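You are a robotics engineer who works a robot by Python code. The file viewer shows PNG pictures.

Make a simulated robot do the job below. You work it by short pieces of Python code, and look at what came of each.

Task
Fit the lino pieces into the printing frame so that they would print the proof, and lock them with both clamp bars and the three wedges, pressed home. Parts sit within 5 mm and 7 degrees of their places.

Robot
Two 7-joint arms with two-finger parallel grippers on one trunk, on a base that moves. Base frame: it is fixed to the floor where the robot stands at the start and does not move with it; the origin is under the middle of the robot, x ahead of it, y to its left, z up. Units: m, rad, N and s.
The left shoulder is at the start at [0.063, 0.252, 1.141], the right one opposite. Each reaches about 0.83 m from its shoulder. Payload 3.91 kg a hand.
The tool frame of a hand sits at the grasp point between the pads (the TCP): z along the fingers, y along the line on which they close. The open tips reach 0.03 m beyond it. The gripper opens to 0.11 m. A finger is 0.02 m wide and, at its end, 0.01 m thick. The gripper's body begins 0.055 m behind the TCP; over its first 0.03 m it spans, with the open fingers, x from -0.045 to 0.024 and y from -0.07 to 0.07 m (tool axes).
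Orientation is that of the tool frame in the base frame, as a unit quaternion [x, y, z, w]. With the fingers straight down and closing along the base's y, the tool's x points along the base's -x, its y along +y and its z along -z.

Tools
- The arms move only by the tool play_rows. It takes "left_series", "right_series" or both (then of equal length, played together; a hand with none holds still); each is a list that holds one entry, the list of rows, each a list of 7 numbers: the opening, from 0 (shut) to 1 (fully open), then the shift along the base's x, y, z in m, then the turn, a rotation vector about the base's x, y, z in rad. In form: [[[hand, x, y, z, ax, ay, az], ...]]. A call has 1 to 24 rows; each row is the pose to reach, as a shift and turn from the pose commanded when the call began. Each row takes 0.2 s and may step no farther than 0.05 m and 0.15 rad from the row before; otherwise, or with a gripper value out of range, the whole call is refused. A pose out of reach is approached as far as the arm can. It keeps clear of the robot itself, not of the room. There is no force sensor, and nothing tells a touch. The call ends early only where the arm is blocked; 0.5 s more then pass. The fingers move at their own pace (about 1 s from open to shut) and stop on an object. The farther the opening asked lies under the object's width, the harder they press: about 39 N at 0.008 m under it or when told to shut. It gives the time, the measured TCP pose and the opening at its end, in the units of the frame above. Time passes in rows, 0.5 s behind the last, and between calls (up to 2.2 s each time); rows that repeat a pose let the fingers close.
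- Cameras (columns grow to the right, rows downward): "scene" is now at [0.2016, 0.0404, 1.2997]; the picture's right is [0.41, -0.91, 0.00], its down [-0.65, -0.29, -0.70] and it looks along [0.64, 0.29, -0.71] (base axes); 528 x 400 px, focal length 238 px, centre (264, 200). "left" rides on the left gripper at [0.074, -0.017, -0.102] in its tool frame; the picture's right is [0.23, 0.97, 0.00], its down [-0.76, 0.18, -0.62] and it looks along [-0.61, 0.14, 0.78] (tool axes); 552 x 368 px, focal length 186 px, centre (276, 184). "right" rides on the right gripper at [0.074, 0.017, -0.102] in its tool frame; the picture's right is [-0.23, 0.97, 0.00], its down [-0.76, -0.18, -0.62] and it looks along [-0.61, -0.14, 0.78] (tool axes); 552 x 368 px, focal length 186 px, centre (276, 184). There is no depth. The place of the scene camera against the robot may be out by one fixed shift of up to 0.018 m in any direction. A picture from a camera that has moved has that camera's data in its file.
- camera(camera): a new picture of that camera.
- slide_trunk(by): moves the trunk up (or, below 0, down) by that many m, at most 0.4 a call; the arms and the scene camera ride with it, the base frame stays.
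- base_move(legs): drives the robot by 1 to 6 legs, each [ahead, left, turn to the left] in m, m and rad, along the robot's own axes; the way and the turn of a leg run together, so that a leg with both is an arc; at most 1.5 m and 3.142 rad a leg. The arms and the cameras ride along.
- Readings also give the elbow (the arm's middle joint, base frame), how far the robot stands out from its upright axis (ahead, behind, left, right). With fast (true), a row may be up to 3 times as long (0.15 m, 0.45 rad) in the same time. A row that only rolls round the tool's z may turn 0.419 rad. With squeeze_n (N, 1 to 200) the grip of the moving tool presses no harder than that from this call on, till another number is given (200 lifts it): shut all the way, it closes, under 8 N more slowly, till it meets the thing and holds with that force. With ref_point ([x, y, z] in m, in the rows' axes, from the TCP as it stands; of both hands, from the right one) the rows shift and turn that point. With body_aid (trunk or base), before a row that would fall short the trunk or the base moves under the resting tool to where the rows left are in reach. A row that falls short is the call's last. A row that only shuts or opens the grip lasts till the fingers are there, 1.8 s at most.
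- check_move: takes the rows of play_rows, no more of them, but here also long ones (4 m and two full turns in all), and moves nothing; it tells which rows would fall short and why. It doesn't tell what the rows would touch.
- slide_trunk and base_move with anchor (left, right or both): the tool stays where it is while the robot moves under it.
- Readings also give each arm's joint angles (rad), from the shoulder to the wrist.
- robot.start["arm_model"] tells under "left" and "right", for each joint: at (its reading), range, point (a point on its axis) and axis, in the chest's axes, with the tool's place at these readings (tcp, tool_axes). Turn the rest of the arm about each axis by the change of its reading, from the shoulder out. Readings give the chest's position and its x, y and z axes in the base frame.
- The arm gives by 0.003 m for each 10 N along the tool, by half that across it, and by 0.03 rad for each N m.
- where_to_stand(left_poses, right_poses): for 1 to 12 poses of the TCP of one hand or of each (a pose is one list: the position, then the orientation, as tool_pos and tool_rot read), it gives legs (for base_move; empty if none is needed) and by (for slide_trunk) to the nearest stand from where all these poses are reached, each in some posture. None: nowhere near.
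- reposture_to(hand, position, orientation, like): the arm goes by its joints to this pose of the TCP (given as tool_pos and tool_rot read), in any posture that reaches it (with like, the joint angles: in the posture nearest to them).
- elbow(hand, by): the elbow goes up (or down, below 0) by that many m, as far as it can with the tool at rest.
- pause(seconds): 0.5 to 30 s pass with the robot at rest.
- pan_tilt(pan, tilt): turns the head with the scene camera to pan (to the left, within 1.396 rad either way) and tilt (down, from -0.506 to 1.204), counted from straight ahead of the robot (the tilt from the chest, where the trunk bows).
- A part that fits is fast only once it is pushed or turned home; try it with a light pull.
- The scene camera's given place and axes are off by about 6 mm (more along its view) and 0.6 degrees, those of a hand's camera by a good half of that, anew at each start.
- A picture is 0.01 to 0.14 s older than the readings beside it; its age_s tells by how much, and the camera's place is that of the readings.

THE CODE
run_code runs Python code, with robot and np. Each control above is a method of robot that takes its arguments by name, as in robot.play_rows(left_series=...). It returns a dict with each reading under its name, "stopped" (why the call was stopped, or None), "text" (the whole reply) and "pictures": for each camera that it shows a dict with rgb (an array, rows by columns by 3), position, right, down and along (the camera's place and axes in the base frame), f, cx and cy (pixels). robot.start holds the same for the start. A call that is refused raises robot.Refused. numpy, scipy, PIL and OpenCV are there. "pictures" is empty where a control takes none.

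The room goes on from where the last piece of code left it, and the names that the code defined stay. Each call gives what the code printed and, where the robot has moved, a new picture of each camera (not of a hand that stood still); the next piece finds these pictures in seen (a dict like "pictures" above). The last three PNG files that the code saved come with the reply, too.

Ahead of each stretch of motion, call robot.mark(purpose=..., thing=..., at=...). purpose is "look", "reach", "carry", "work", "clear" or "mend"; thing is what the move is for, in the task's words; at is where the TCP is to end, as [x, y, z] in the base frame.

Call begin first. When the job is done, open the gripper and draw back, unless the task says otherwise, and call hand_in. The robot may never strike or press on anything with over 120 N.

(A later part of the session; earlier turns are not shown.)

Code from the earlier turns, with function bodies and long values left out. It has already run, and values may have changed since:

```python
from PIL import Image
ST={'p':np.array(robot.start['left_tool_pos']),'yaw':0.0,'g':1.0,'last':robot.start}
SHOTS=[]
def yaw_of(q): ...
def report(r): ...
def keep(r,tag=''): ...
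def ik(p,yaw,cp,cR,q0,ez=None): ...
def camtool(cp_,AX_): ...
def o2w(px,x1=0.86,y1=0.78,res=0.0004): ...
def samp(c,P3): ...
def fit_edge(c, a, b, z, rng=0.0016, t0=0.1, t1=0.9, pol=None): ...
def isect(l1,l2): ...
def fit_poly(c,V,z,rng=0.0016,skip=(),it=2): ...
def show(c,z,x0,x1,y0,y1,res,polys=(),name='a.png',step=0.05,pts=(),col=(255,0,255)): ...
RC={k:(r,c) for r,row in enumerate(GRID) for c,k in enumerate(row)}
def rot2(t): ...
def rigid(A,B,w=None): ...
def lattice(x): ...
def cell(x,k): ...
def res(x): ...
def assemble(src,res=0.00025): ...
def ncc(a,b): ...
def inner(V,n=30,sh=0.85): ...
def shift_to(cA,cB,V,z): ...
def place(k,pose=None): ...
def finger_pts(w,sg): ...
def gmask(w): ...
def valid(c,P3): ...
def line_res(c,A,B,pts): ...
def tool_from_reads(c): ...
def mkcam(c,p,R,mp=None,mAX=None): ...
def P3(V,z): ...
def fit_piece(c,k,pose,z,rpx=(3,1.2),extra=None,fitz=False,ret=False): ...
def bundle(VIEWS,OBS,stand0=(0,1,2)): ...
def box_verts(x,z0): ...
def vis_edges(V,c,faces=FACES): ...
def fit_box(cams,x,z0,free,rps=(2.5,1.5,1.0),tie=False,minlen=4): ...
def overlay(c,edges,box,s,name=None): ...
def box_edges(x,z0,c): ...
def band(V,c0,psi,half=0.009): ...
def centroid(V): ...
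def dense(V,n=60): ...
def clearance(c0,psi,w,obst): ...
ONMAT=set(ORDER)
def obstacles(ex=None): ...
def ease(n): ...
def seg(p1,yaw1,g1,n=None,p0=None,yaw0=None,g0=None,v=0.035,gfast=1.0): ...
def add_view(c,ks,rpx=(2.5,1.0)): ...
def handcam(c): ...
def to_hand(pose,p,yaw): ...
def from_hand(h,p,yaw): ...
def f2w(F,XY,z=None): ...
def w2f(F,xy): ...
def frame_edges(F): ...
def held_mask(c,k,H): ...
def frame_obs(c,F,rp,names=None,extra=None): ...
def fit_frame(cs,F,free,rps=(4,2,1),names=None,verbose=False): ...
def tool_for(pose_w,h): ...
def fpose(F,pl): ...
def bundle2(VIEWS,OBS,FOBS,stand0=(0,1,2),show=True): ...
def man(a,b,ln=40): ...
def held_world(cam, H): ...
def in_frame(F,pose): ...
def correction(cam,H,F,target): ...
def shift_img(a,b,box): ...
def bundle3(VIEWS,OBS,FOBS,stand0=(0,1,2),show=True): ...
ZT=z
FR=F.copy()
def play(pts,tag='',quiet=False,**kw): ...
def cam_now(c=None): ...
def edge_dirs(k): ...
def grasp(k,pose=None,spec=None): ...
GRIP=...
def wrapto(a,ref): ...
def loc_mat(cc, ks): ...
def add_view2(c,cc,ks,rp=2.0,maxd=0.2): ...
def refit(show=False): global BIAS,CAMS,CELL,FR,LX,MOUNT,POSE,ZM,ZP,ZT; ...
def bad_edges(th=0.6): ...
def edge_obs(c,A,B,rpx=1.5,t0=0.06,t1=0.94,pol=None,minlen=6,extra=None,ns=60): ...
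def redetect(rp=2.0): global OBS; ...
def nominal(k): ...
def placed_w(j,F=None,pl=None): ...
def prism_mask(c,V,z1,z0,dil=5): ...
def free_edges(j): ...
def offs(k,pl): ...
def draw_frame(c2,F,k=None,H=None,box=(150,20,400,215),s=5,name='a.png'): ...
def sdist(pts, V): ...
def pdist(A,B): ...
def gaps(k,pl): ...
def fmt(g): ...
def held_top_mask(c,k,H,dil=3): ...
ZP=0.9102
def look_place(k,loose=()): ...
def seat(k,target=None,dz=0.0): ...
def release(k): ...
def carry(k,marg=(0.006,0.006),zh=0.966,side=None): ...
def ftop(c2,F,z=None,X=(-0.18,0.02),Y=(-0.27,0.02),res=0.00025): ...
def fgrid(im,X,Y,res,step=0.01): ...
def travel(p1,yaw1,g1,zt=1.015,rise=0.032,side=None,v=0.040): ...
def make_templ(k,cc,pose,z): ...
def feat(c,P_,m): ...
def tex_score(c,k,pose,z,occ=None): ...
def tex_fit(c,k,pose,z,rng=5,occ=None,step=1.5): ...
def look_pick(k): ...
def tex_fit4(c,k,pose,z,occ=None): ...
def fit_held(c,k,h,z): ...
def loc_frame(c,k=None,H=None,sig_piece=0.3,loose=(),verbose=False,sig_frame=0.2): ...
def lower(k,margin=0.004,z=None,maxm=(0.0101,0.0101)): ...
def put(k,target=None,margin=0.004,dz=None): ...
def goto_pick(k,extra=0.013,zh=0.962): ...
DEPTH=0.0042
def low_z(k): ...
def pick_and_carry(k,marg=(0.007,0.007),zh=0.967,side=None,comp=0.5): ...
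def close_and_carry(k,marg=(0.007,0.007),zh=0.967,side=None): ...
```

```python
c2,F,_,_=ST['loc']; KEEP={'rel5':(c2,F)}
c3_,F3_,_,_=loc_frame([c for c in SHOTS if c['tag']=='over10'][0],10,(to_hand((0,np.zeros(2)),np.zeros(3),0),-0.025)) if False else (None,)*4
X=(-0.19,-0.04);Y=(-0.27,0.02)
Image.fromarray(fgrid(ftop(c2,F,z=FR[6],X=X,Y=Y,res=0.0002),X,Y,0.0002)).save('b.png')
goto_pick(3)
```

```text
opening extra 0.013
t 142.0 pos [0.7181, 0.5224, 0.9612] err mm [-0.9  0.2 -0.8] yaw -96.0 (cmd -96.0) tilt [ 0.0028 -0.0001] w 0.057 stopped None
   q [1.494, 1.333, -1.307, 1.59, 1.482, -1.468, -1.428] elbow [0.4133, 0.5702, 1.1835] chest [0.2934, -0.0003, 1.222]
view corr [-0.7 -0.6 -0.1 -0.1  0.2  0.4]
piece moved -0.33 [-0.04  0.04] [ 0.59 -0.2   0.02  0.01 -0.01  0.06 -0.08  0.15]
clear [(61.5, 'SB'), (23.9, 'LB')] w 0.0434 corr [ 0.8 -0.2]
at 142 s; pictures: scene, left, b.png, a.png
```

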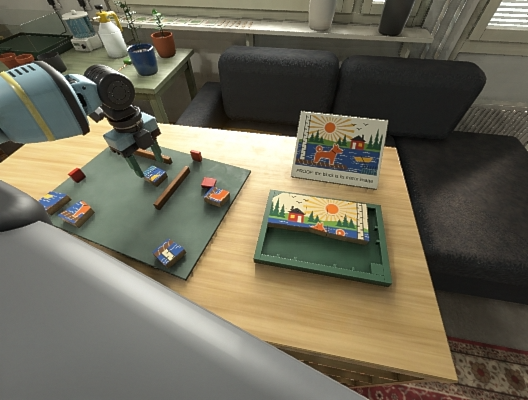

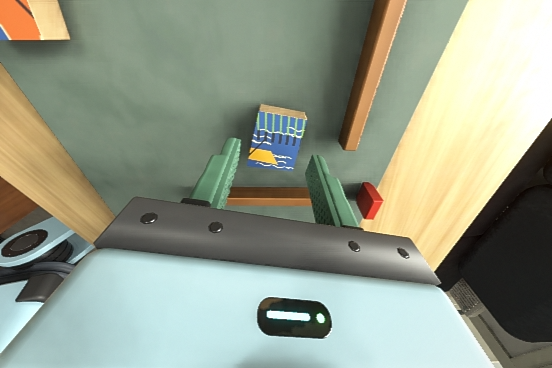

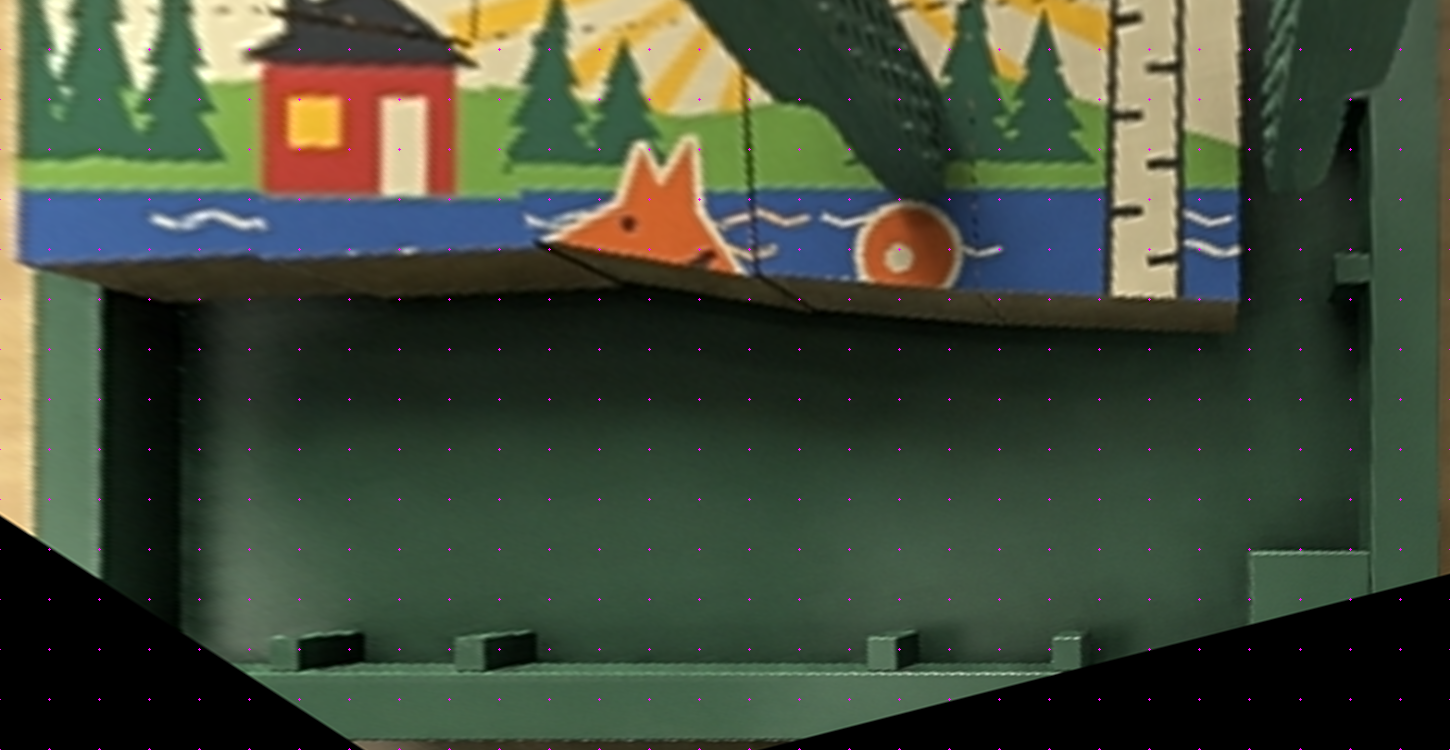

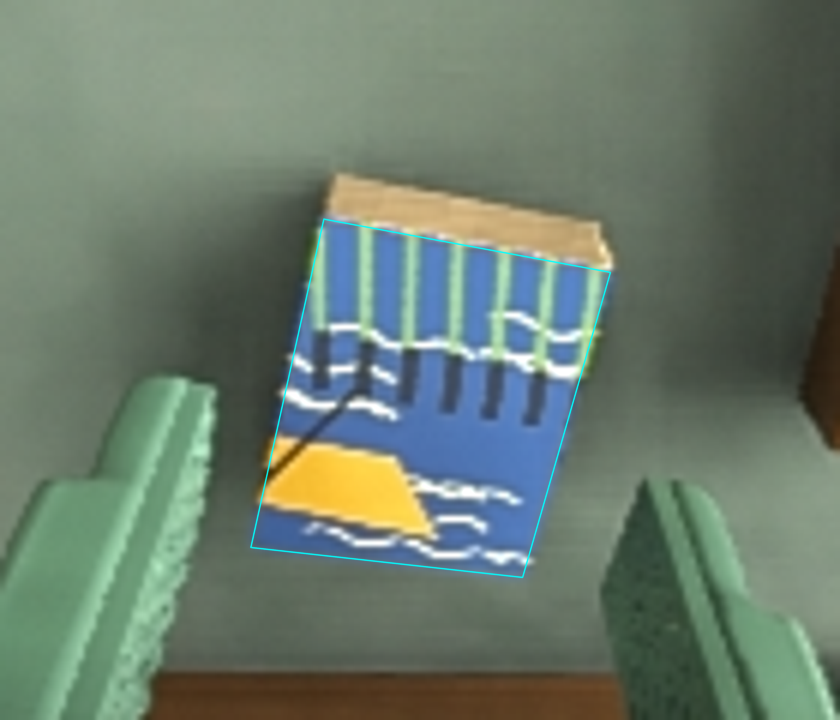

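```python
pick_and_carry(3,marg=(0.007,0.005))
```

```text
before closing [-0.5 -0.9] depth 3.9
closed w 0.0426 expected 0.0434 in hand: dyaw 0.84 [-0.4 -0.2] depth 3.6 [-0.21  0.13 -0.11  0.15  0.01 -0.05  0.21 -0.18]
t 148.4 pos [0.6856, 0.1334, 0.9642] err mm [-0.2 -0.4 -2.8] yaw 11.5 (cmd 11.4) tilt [0. 0.] w 0.0426 stopped None
   q [1.536, 0.628, -1.379, 1.993, 1.326, -1.672, 1.527] elbow [0.5819, 0.4238, 1.1289] chest [0.2933, -0.0004, 1.2224]
held: dyaw -0.05 [-0.1 -0.1] depth 3.7 [ 0.07  0.03  0.09 -0.23  0.19 -0.09 -0.84  0.27]
loc: corr [ 1.3 -0.8 -0.2 -1.4 -0.3 -0.8] frame [-0.05  0.04  0.02] oR oB oL iR iB iL  rms 0.22 | edges 6 rms 0.13 | tex [1, 13, 10, 5] rms 0.06
held at dX -7.3 dY -6.4 rot 0.0 top z 0.9382 | others: [(1, 'dX -0.9 dY -0.2 rot 0.1'), (5, 'dX -0.3 dY -1.0 rot 0.1'), (10, 'dX -0.2 dY -0.5 rot -0.1'), (12, 'dX -0.3 dY -1.8 rot -0.2'), (13, 'dX -1.0 dY 0.6 rot -0.2')]
at 148 s; pictures: scene, left, a.png
```

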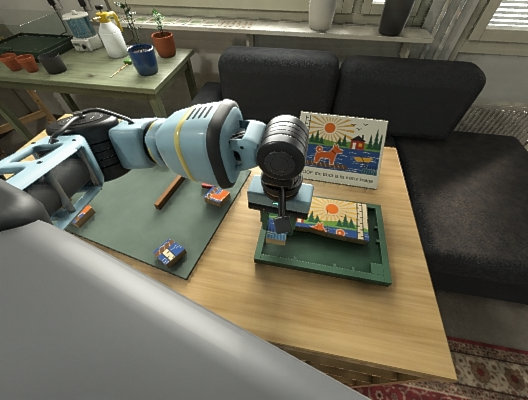

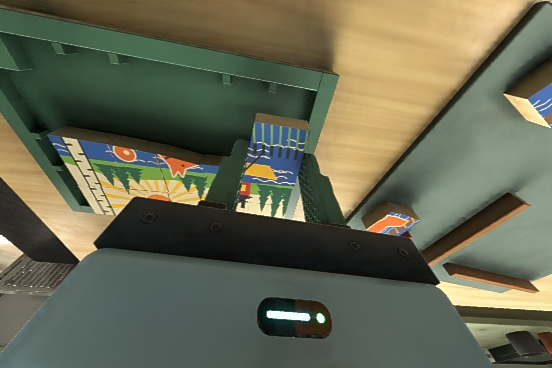

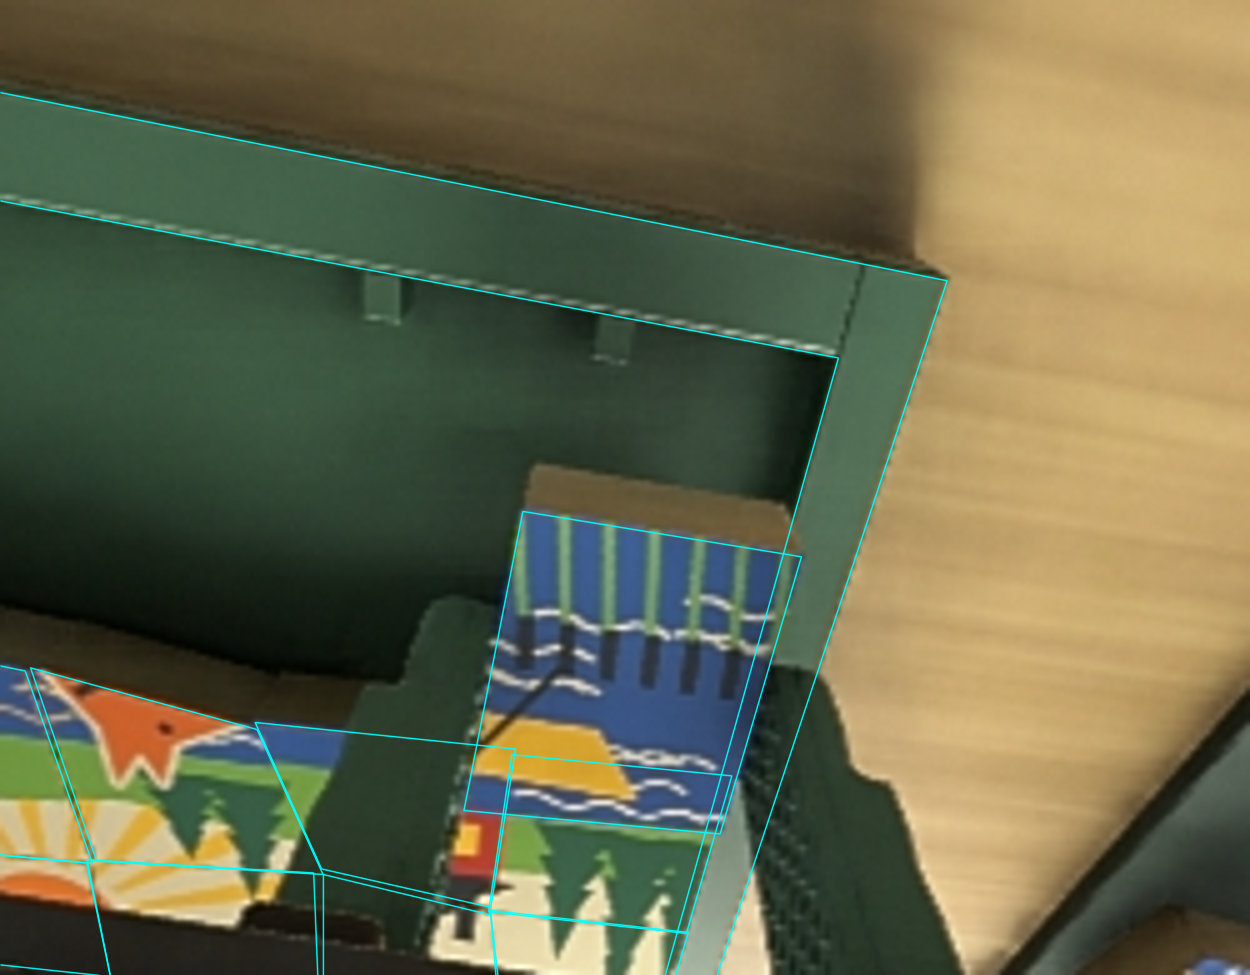

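```python
put(3,target=(0.0,np.array([-0.0008,-0.0003])))
```

```text
lower at dX -6.2 dY -4.4 rot 0.0 {'left': 4.4, 1: 5.5, 11: 4.0}
t 149.5 pos [0.6875, 0.1346, 0.9373] err mm [ 0.3 -0.1  0.5] yaw 11.5 (cmd 11.4) tilt [0. 0.] w 0.0426 stopped None
   q [1.491, 0.63, -1.405, 1.969, 1.271, -1.63, 1.504] elbow [0.5816, 0.4243, 1.1161] chest [0.2933, -0.0004, 1.2224]
held: dyaw 0.06 [-0.2  0. ] depth 4.1 [-0.09  0.14  0.22 -0.26 -0.04  0.07 -0.05  0.01]
loc: corr [ 0.1 -1.  -0.5 -0.8  0.4 -0.1] frame [-0.    0.04 -0.01] oR oB oL iR iB iL  rms 0.23 | edges 7 rms 0.19 | tex [12, 1, 13, 10, 5] rms 0.07
held at dX -5.8 dY -5.3 rot 0.1 top z 0.9111 | others: [(1, 'dX -1.0 dY -0.3 rot 0.1'), (5, 'dX -0.3 dY -1.1 rot 0.1'), (10, 'dX -0.2 dY -0.5 rot 0.1'), (12, 'dX -0.2 dY -1.9 rot -0.1'), (13, 'dX -0.9 dY 0.5 rot -0.1')]
gaps {'left': 5.2, 1: 5.0, 11: 3.6}
slide [3.5 6.1] -0.08 gaps there {'left': 0.3, 1: -0.2, 11: -0.7}
held: dyaw -0.03 [-0.1 -0.1] depth 4.4 [ 0.23  0.51 -0.38 -0.29  0.1   0.29 -0.32 -0.27]
loc: corr [-0.4 -1.6 -0.9 -0.6  0.6 -0. ] frame [ 0.02  0.05 -0.02] oR oB oL iR iB  rms 0.22 | edges 6 rms 0.12 | tex [12, 1, 13, 10, 5] rms 0.06
held at dX -2.6 dY -0.2 rot 0.0 top z 0.9112 | others: [(1, 'dX -0.7 dY -0.4 rot -0.3'), (5, 'dX -0.3 dY -1.2 rot -0.0'), (10, 'dX -0.2 dY -0.6 rot 0.1'), (12, 'dX -0.0 dY -2.0 rot -0.0'), (13, 'dX -0.9 dY 0.4 rot -0.1')]
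gaps {'left': 0.2, 1: 1.7, 11: 0.2}
loc: corr [ 0.2 -0.7 -0.4 -0.4  0.3 -1.5] frame [-0.01  0.03  0.06] oR oB oL iR iB iL  rms 0.20 | edges 9 rms 0.17 | tex [12, 1, 13, 10, 5, 3] rms 0.08
released [(1, 'dX -0.8 dY -0.3 rot -0.2'), (3, 'dX -1.8 dY -0.3 rot -0.1'), (5, 'dX -0.2 dY -1.2 rot 0.1'), (10, 'dX -0.2 dY -0.6 rot 0.1'), (12, 'dX 0.0 dY -2.1 rot 0.0'), (13, 'dX -0.8 dY 0.3 rot -0.3')] top z 0.9111 [ 0.21  0.44 -0.13 -0.39  0.17  0.15 -0.25 -0.32] gaps {'left': 0.2, 1: 1.0, 11: -0.5}
at 151 s; pictures: scene, left, a.png, b.png
```

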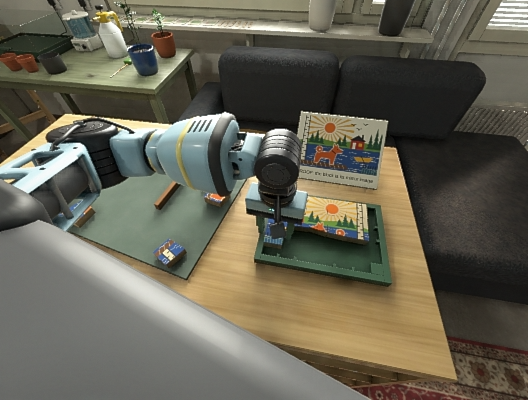

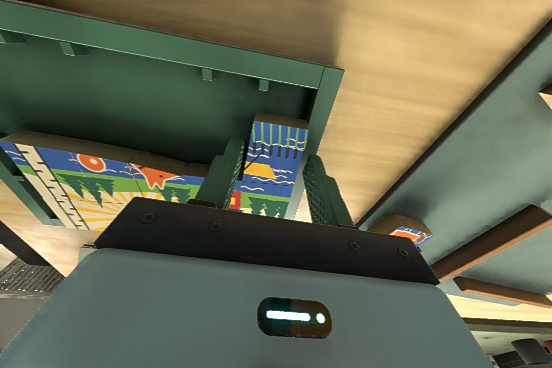

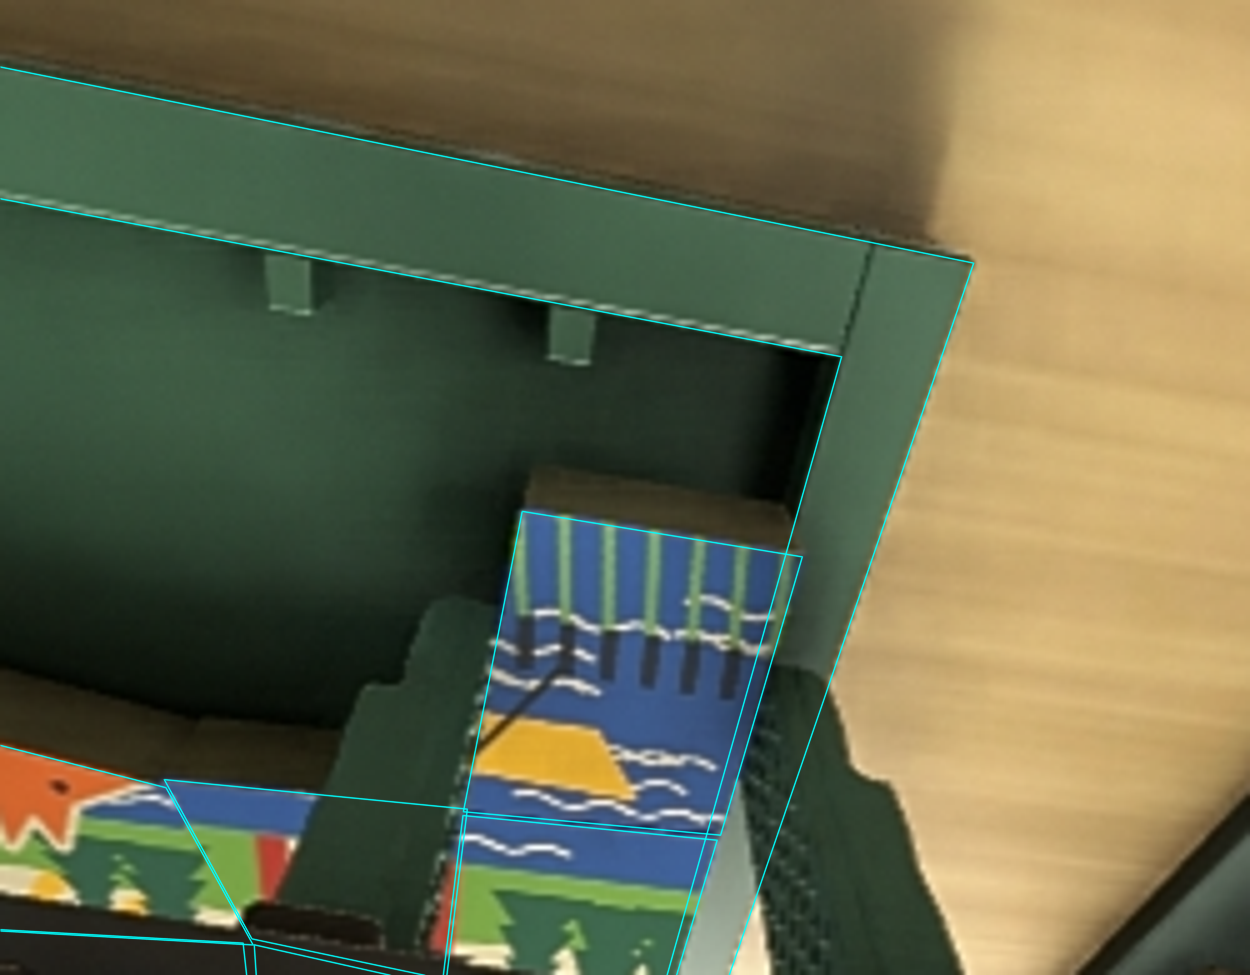

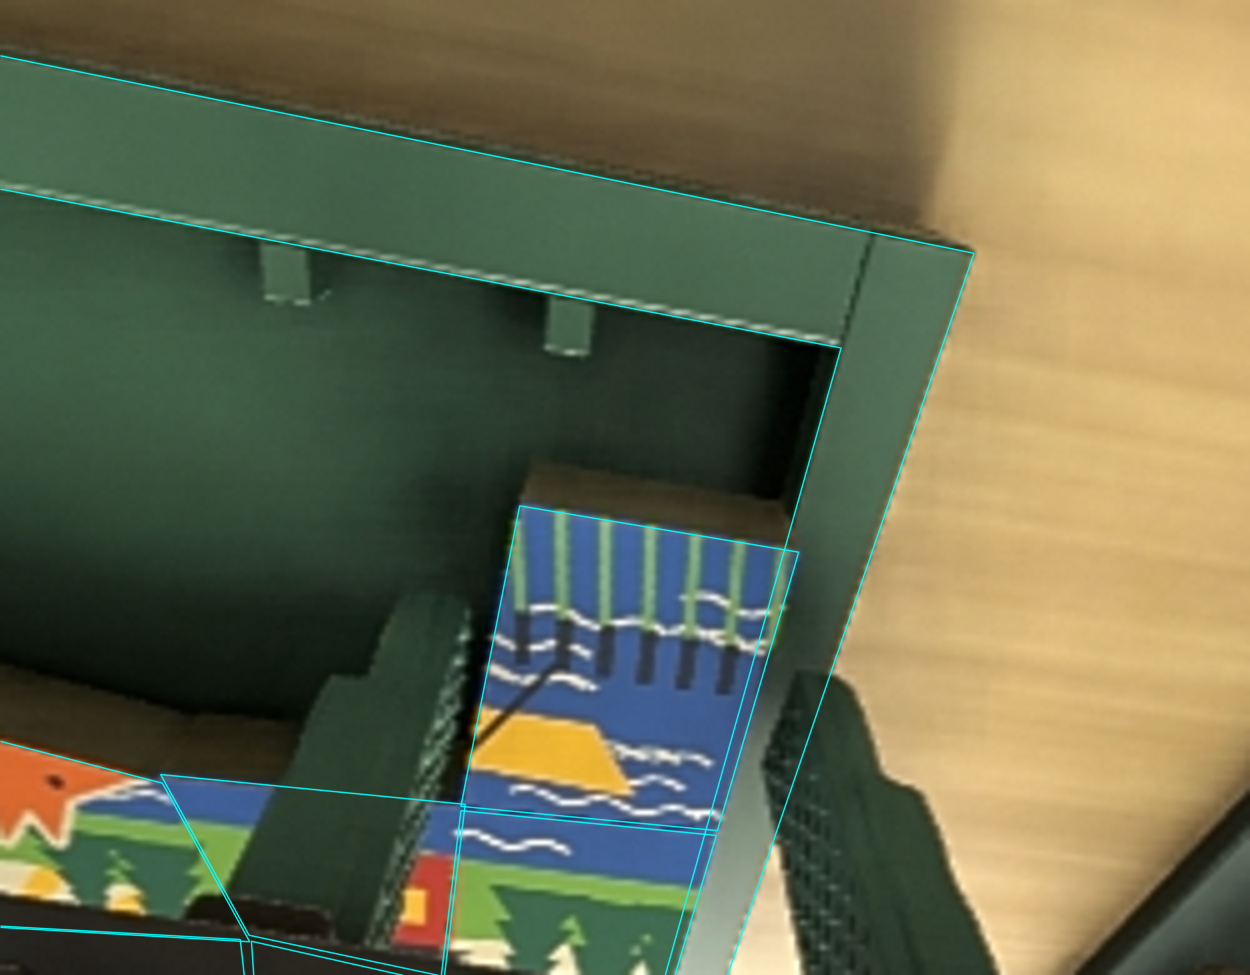

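```python
GRIP[8]=('TB',-90,0)
goto_pick(8,zh=0.966)
```

```text
opening extra 0.013
t 155.6 pos [0.5297, 0.693, 0.9669] err mm [-0.   0.2  0.9] yaw -77.8 (cmd -78.0) tilt [-0.0031  0.0025] w 0.069 stopped None
   q [1.466, 1.847, -1.492, 1.574, 1.677, -1.271, -1.642] elbow [0.2557, 0.5797, 1.2447] chest [0.2914, 0.0007, 1.2243]
view corr [-0.5 -1.3  0.1 -0.4  0.  -1.8]
piece moved 0.33 [-0.17  0.02] [ 0.62  0.09  0.06 -0.67  0.24  0.15 -0.27  0.05]
clear [(47.5, 9), (37.5, 'WL')] w 0.0555 corr [-0.2  0.6]
at 156 s; pictures: scene, left, a.png
```

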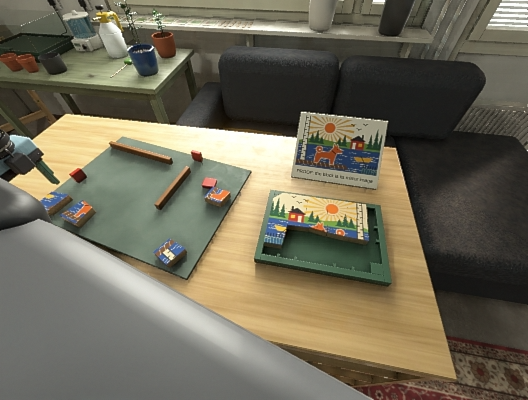

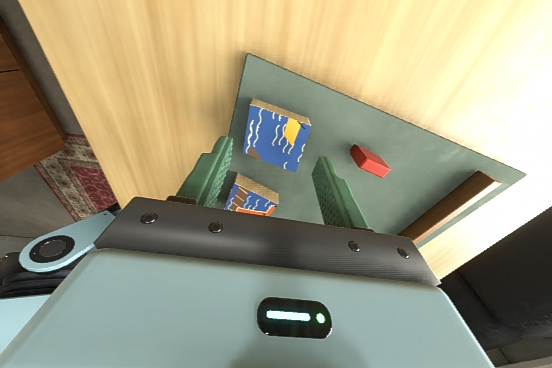

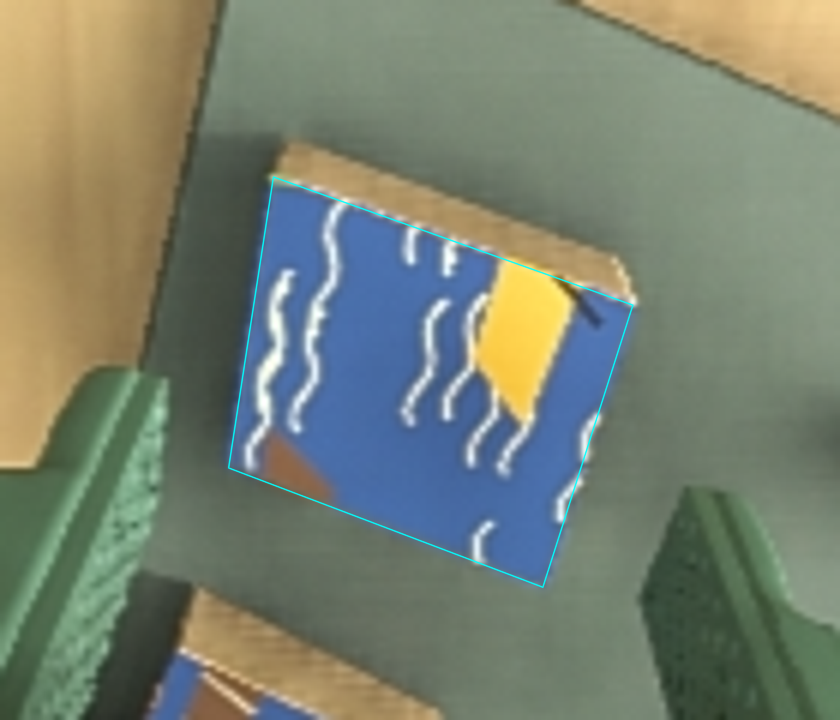

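```python
pick_and_carry(8,marg=(0.008,0.007))
```

```text
before closing [ 0.  -0.9] depth 2.9
Traceback (most recent call last):
  File "code90", line 2, in <module>
    pick_and_carry(8,marg=(0.008,0.007))
    ~~~~~~~~~~~~~~^^^^^^^^^^^^^^^^^^^^^^
  File "code83", line 12, in pick_and_carry
    if abs(d[1])>4.5 or not 0.003<0.03+H[1]<0.007: raise RuntimeError('check before closing')
                                                   ^^^^^^^^^^^^^^^^^^^^^^^^^^^^^^^^^^^^^^^^^^
RuntimeError: check before closing
at 157 s; pictures: scene, left
```

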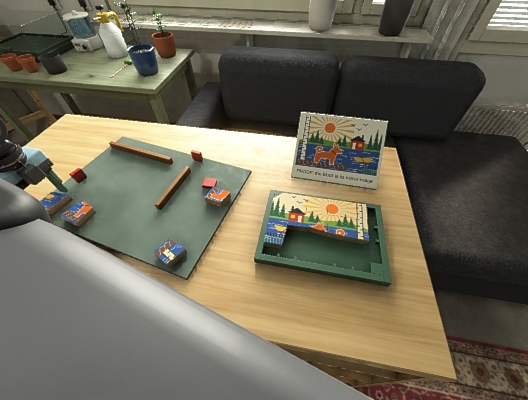

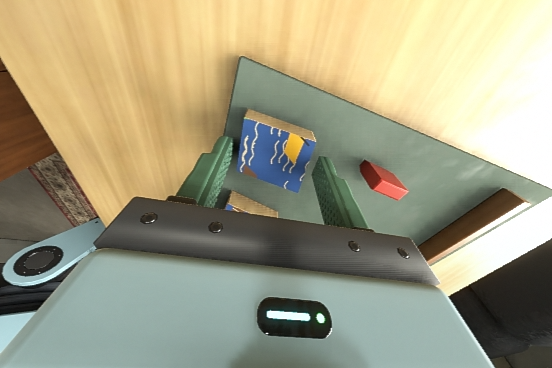

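```python
def close_and_carry(k,marg=(0.007,0.007),zh=0.967,side=None,dz=0.0):
    pk=ST['pick']; h0=to_hand(pk['pose'],np.r_[pk['g'],0],pk['psi']); p=ST['p']+[0,0,dz]
    rows=([[ST['g']-0.03,*p,ST['yaw']]] if dz else [])+[[0,*p,ST['yaw']]]
    r=play(rows,'closed%d'%k,quiet=True,squeeze_n=15)
    H,o=fit_held(SHOTS[-1],k,h0,-0.026)
    print('closed w',r['left_grip_width'],'expected',round(pk['w'],4),'in hand: dyaw %.2f'%np.degrees(H[0][0]-h0[0]),np.round((place(k,H[0]).mean(0)-place(k,h0).mean(0))*1000,1),'depth %.1f'%((0.03+H[1])*1000),np.round(o[3],2))
    ST['H']=H
    if abs(r['left_grip_width']-pk['w'])>0.004 or not 0.0028<0.03+H[1]<0.0075: raise RuntimeError('check grip')
    carry(k,marg,zh,side)
close_and_carry(8,marg=(0.008,0.007),dz=-0.002)
```

```text
closed w 0.0552 expected 0.0555 in hand: dyaw 0.56 [-0.2 -0.1] depth 4.7 [ 0.14  0.17 -0.19 -0.75  0.32  0.07 -0.15 -0.18]
t 162.5 pos [0.6966, 0.0845, 0.9662] err mm [-0.9 -2.1 -0.8] yaw -74.5 (cmd -74.3) tilt [ 0.006 -0.002] w 0.0553 stopped None
   q [1.567, 0.48, -1.403, 1.892, 1.325, -1.676, 0.075] elbow [0.6074, 0.3798, 1.1283] chest [0.2936, -0.0009, 1.2213]
held: dyaw -0.03 [-0. -0.] depth 4.8 [ 0.16  0.13 -0.17 -0.7   0.41  0.05 -0.2  -0.12]
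loc: corr [-0.2  0.8 -0.4  0.  -0.6  0.4] frame [ 0.01 -0.03  0.  ] oT oB oL iB iL  rms 0.29 | edges 11 rms 0.16 | tex [14, 2, 4, 1, 11, 10, 3] rms 0.08
held at dX -9.0 dY -8.6 rot -0.2 top z 0.9408 | others: [(1, 'dX -0.9 dY -0.3 rot -0.2'), (2, 'dX -0.6 dY -0.5 rot -1.4'), (3, 'dX -1.9 dY -0.3 rot -0.1'), (4, 'dX -0.8 dY -1.3 rot -0.4'), (10, 'dX -0.3 dY -0.6 rot 0.1'), (11, 'dX -2.3 dY -0.0 rot -0.3'), (14, 'dX -0.9 dY -0.2 rot 0.1')]
at 162 s; pictures: scene, left, a.png
```

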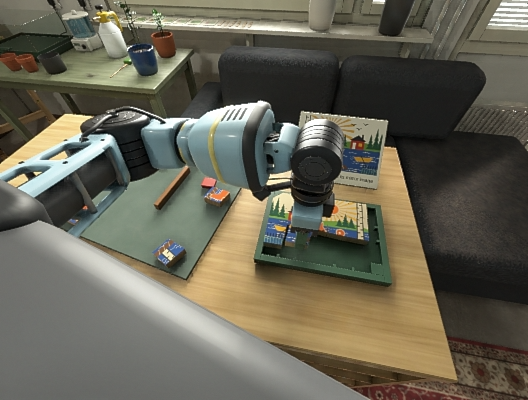

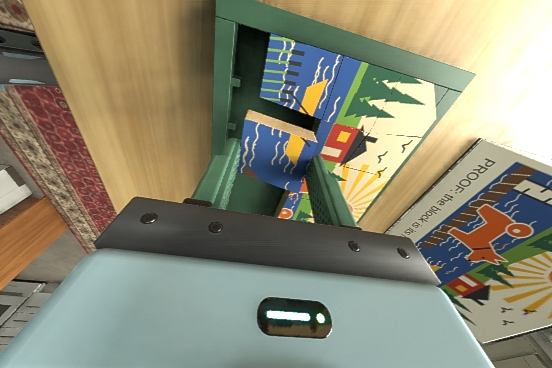

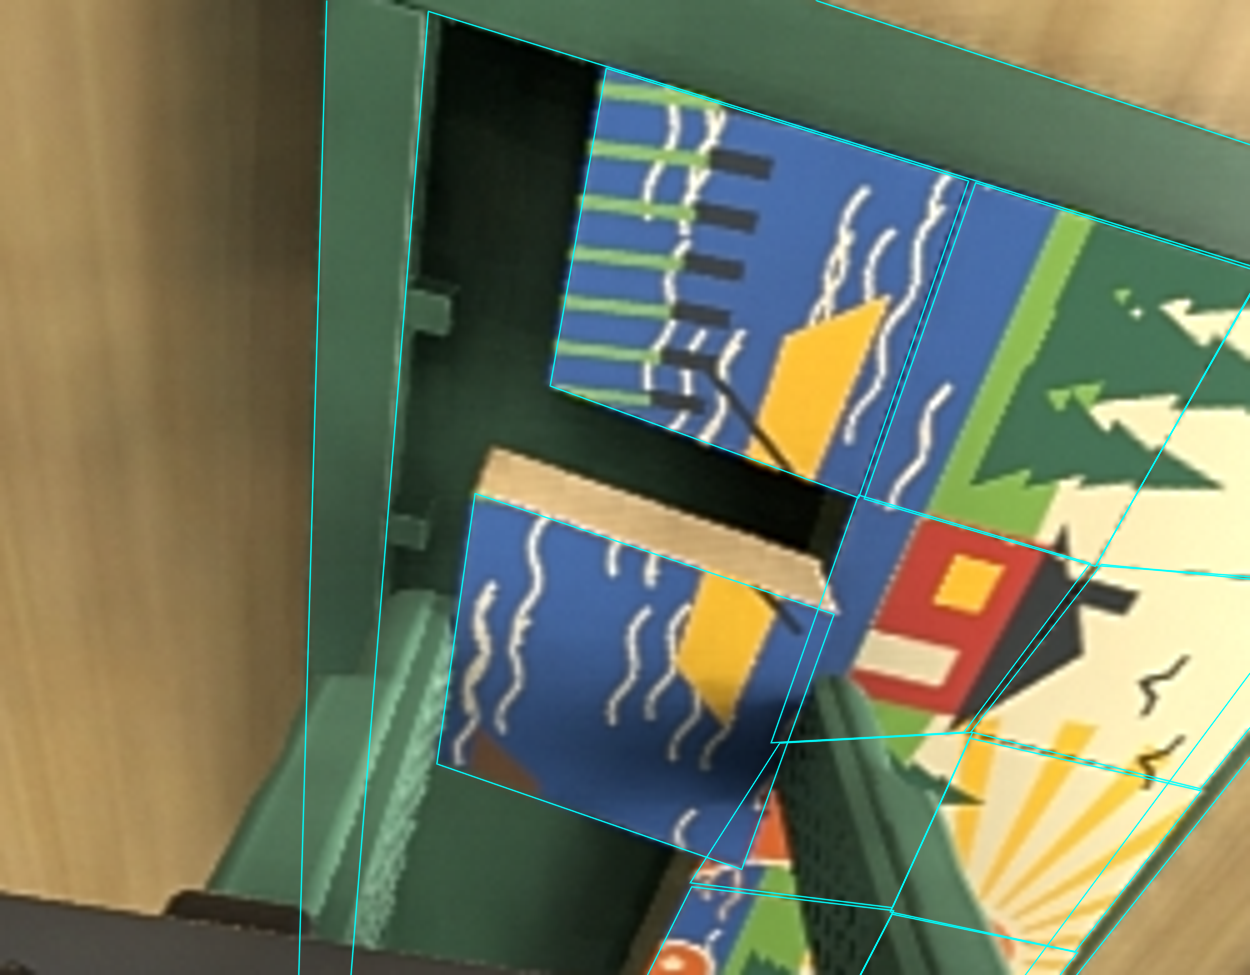

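```python
put(8,target=(0.0,np.array([-0.0007,-0.0006])))
```

```text
lower at dX -7.2 dY -4.8 rot 0.0 {1: 7.7, 11: 4.9, 13: 5.5, 3: 5.0}
t 163.8 pos [0.699, 0.0886, 0.9436] err mm [ 0.6 -0.7  0.7] yaw -74.5 (cmd -74.3) tilt [ 0.006 -0.002] w 0.0553 stopped None
   q [1.541, 0.49, -1.442, 1.874, 1.288, -1.628, 0.056] elbow [0.6043, 0.3822, 1.1232] chest [0.2922, -0.0002, 1.2239]
held: dyaw 0.02 [-0. -0.] depth 4.8 [ 0.17  0.08 -0.09 -0.95  0.51  0.01 -0.37 -0.01]
loc: corr [-0.   0.3 -1.2  1.  -1.2  0.3] frame [ 0.   -0.02 -0.01] oT oB oL iB iL  rms 0.35 | edges 11 rms 0.19 | tex [14, 2, 4, 1, 11, 3] rms 0.13
held at dX -6.6 dY -5.5 rot -0.2 top z 0.9184 | others: [(1, 'dX -1.0 dY -0.3 rot 0.0'), (2, 'dX -0.5 dY -0.5 rot -1.5'), (3, 'dX -1.9 dY -0.3 rot -0.1'), (4, 'dX -0.7 dY -1.6 rot -0.5'), (11, 'dX -2.2 dY -0.2 rot -0.4'), (13, 'dX -0.9 dY 0.4 rot -0.4'), (14, 'dX -0.9 dY -0.3 rot -0.1')]
gaps {1: 7.7, 11: 4.6, 13: 4.9, 3: 5.6}
slide [4.5 6.2] 0.21 gaps there {1: 0.3, 11: -1.7, 13: -0.2, 3: 0.2}
held: dyaw -0.04 [ 0.1 -0. ] depth 4.7 [ 0.29  0.03 -0.13 -0.64  0.41  0.03 -0.44 -0.02]
loc: corr [-0.2  0.1 -0.4  0.8 -1.4 -0.3] frame [ 0.01 -0.01  0.03] oT oB oL iB iL  rms 0.33 | edges 7 rms 0.25 | tex [14, 2, 1, 11, 13, 3] rms 0.08
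held at dX -1.3 dY -1.0 rot 0.3 top z 0.9182 | others: [(1, 'dX -0.9 dY -0.4 rot 0.1'), (2, 'dX -0.5 dY -0.6 rot -1.4'), (3, 'dX -1.9 dY -0.5 rot 0.2'), (4, 'dX -0.8 dY -1.6 rot -0.5'), (11, 'dX -1.1 dY -0.2 rot 0.2'), (13, 'dX -0.9 dY -0.2 rot -0.1'), (14, 'dX -0.8 dY -0.3 rot -0.3')]
gaps {1: 0.7, 11: 0.2, 13: 0.2, 3: 0.4}
loc: corr [-0.2  0.1 -0.3  0.4 -1.  -0.5] frame [ 0.01 -0.    0.04] oT oB oL iB iL  rms 0.29 | edges 9 rms 0.23 | tex [14, 2, 1, 11, 13, 3, 8] rms 0.08
released [(1, 'dX -0.8 dY -0.4 rot 0.1'), (2, 'dX -0.4 dY -0.6 rot -1.4'), (3, 'dX -1.8 dY -0.5 rot 0.2'), (4, 'dX -0.7 dY -1.6 rot -0.5'), (8, 'dX -1.6 dY -0.8 rot -0.3'), (11, 'dX -1.1 dY -0.2 rot 0.2'), (13, 'dX -0.9 dY -0.3 rot -0.1'), (14, 'dX -0.8 dY -0.3 rot -0.4')] top z 0.9089 [ 0.11 -0.03  0.16 -0.74 -0.01  0.08 -0.22  0.1 ] gaps {1: 0.9, 11: 0.4, 13: 0.8, 3: 0.1}
at 165 s; pictures: scene, left, a.png, b.png
```

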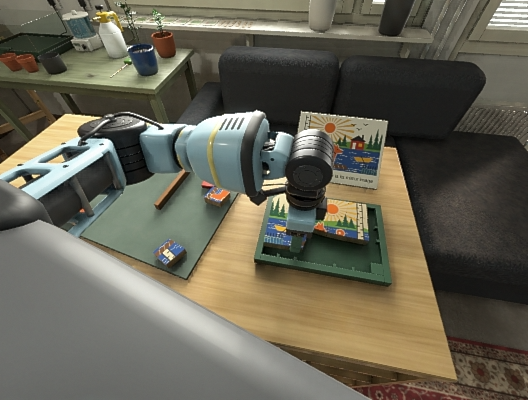

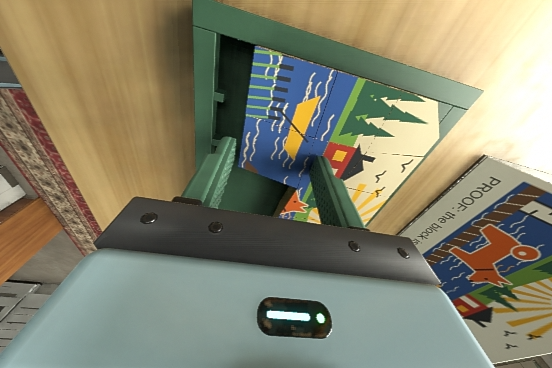

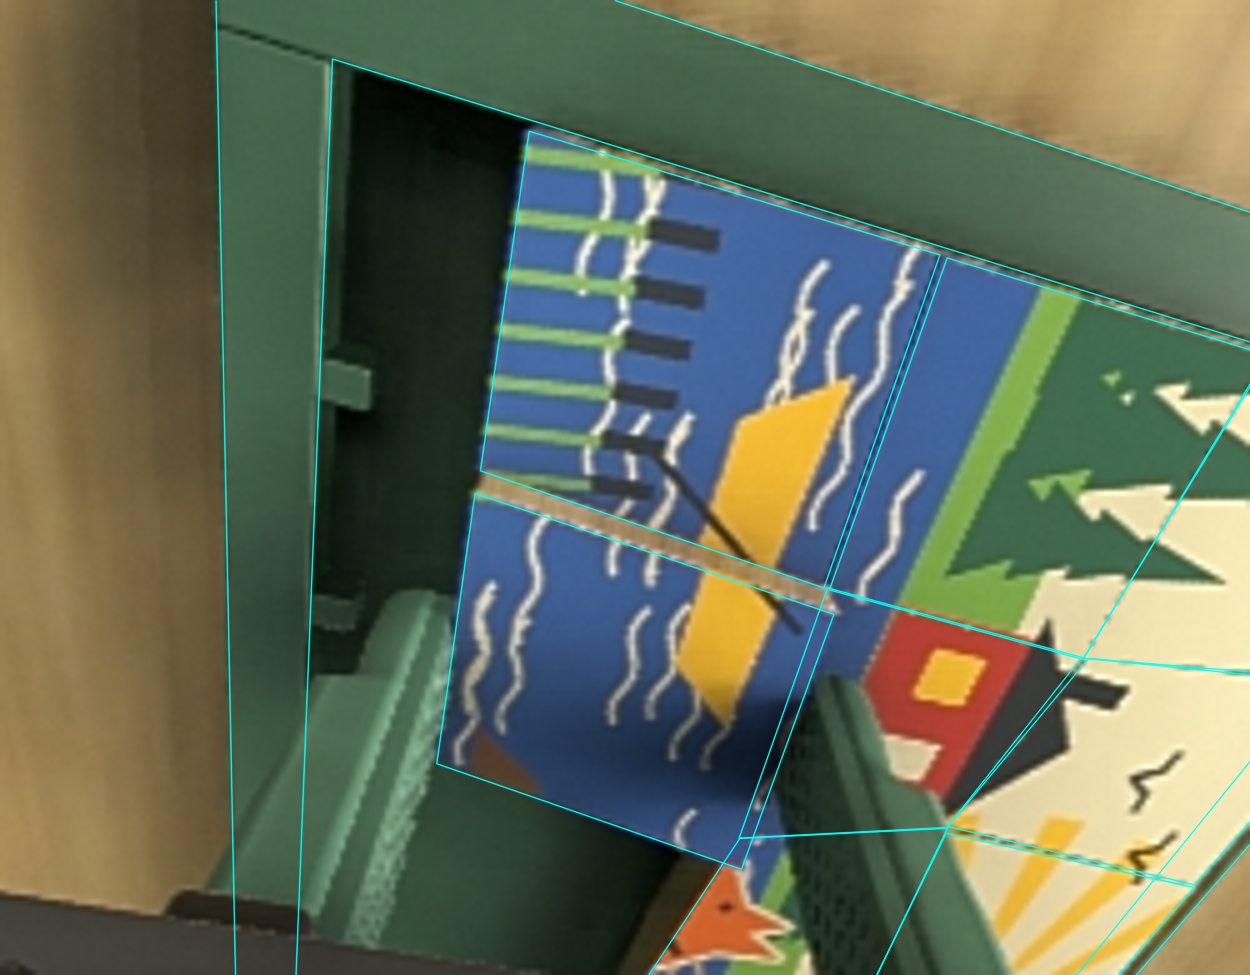

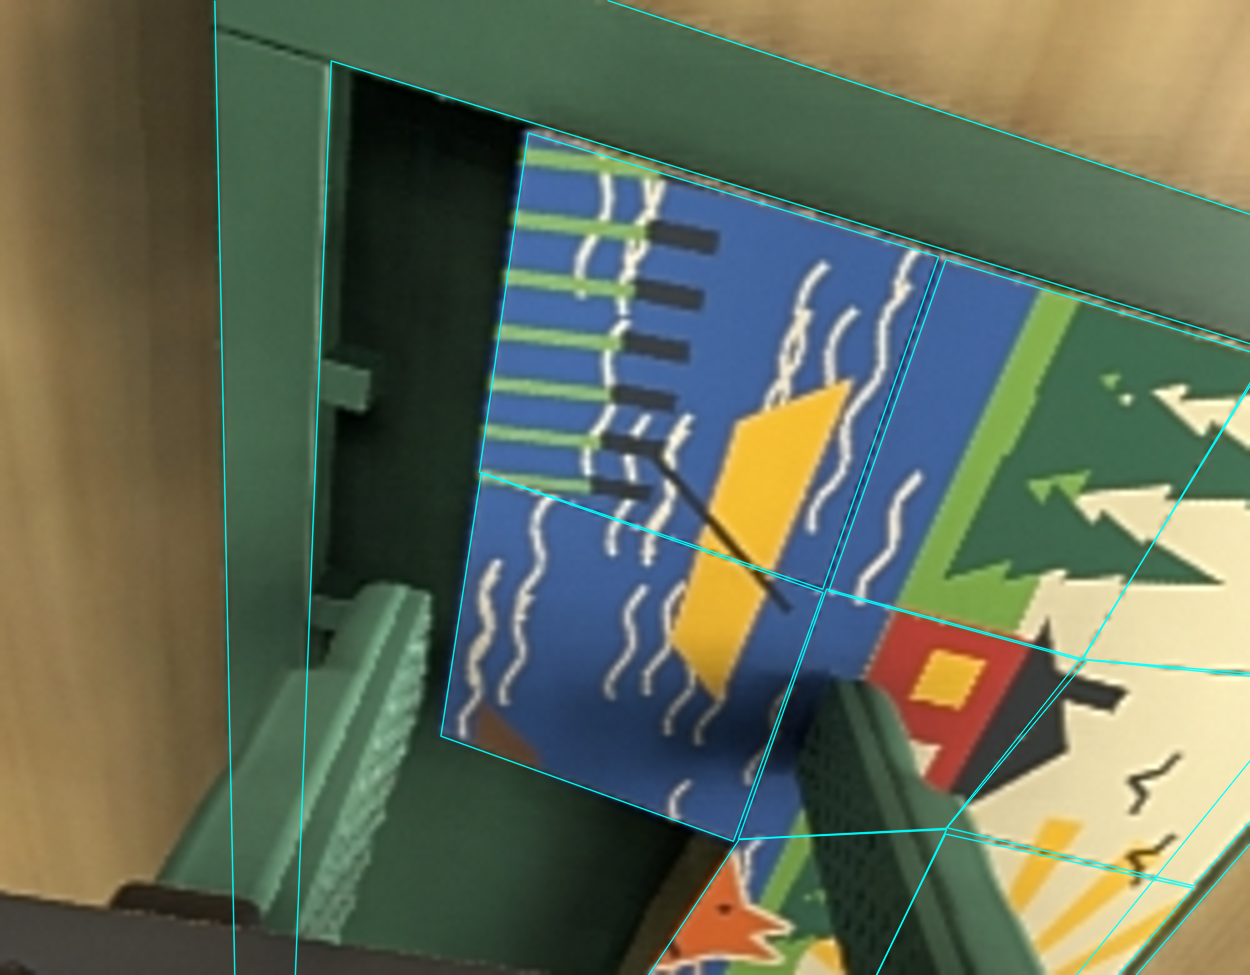

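```python
DEPTH=0.0046
GRIP[9]=('TB',-90,0.003)
goto_pick(9)
```

```text
opening extra 0.013
t 169.2 pos [0.5324, 0.5984, 0.9626] err mm [-3.2  0.7  0.6] yaw -93.1 (cmd -93.4) tilt [ 0.0042 -0.0015] w 0.0665 stopped None
   q [1.466, 1.897, -1.491, 1.923, 1.588, -1.243, -1.599] elbow [0.2417, 0.5751, 1.2517] chest [0.2924, -0.0001, 1.2237]
view corr [-0.4 -1.  -0.4 -0.2  0.3  0.4]
piece moved -0.17 [-0.01  0.01] [ 0.09  0.56 -0.11 -0.34 -0.01  0.35  0.01 -0.29]
clear [(143.3, 'WL'), (106.4, 'WL')] w 0.0541 corr [ 2.5 -0.1]
at 169 s; pictures: scene, left, a.png
```

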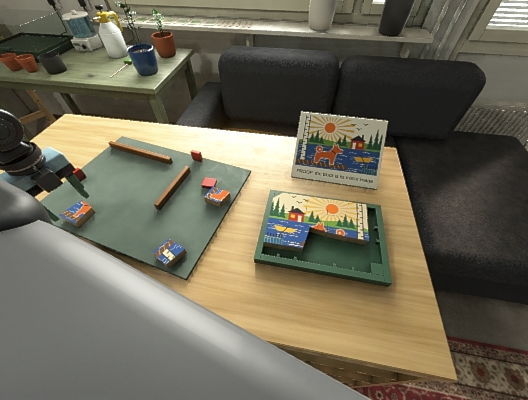

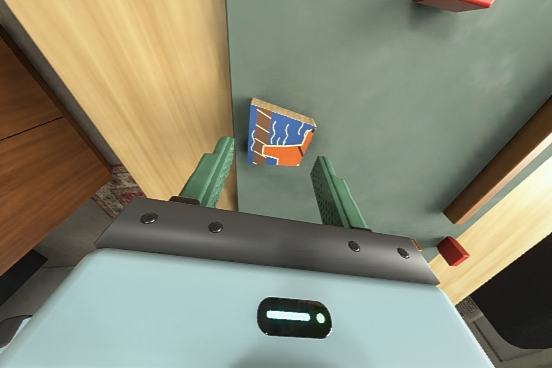

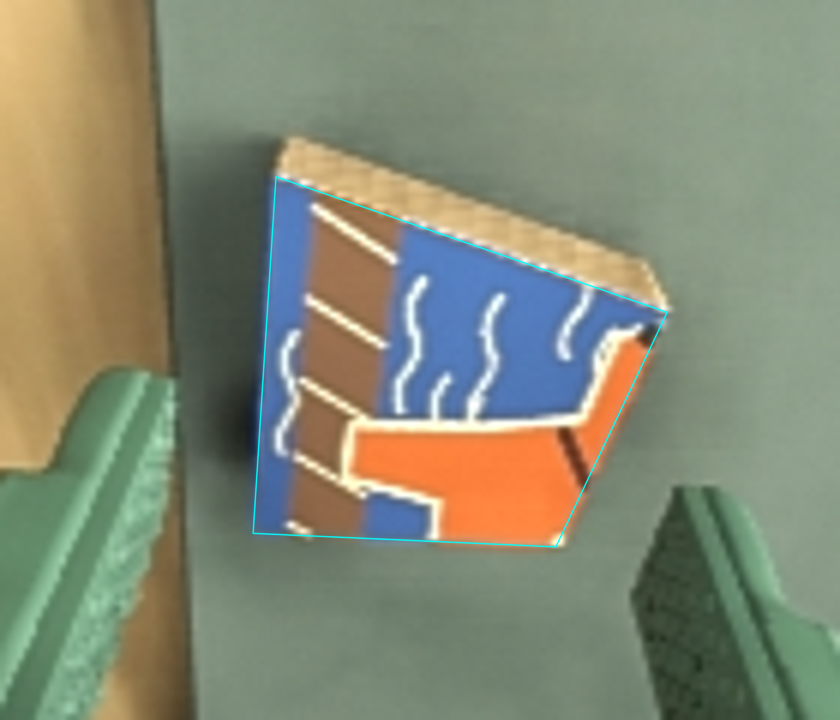

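```python
pick_and_carry(9,marg=(0.007,0.007),comp=0.7)
```

```text
before closing [ 1.2 -1. ] depth 4.6
closed w 0.0539 expected 0.0541 in hand: dyaw -0.03 [ 1.3 -0.1] depth 4.6 [ 0.38  0.02 -0.18 -0.2  -0.13  0.5   0.   -0.25]
t 175.6 pos [0.7101, 0.0391, 0.9671] err mm [0.  0.6 0.1] yaw -79.9 (cmd -79.9) tilt [-0.0044  0.001 ] w 0.0539 stopped None
   q [1.593, 0.339, -1.424, 1.754, 1.33, -1.669, -0.012] elbow [0.6229, 0.3348, 1.1342] chest [0.2932, 0.0005, 1.2228]
held: dyaw 0.04 [-0. -0.] depth 4.7 [ 0.06  0.08 -0.01 -0.21 -0.2   0.34  0.08 -0.25]
loc: corr [-0.1  0.1 -0.8  0.5 -1.3  0. ] frame [ 0.01 -0.01  0.01] oT oB iB  rms 0.15 | edges 9 rms 0.23 | tex [14, 2, 4, 6, 1, 11, 13, 3, 8] rms 0.08
held at dX -7.5 dY -7.0 rot -0.1 top z 0.9406 | others: [(1, 'dX -0.8 dY -0.5 rot 0.1'), (2, 'dX -0.4 dY -0.6 rot -1.4'), (3, 'dX -1.9 dY -0.5 rot 0.1'), (4, 'dX -0.6 dY -1.4 rot -0.7'), (5, 'dX -0.3 dY -1.2 rot 0.2'), (6, 'dX 0.0 dY -1.8 rot 0.2'), (8, 'dX -1.6 dY -0.9 rot -0.2'), (11, 'dX -1.1 dY -0.2 rot 0.2'), (13, 'dX -0.8 dY -0.3 rot -0.3'), (14, 'dX -0.6 dY -0.3 rot -0.2')]
at 176 s; pictures: scene, left, a.png
```

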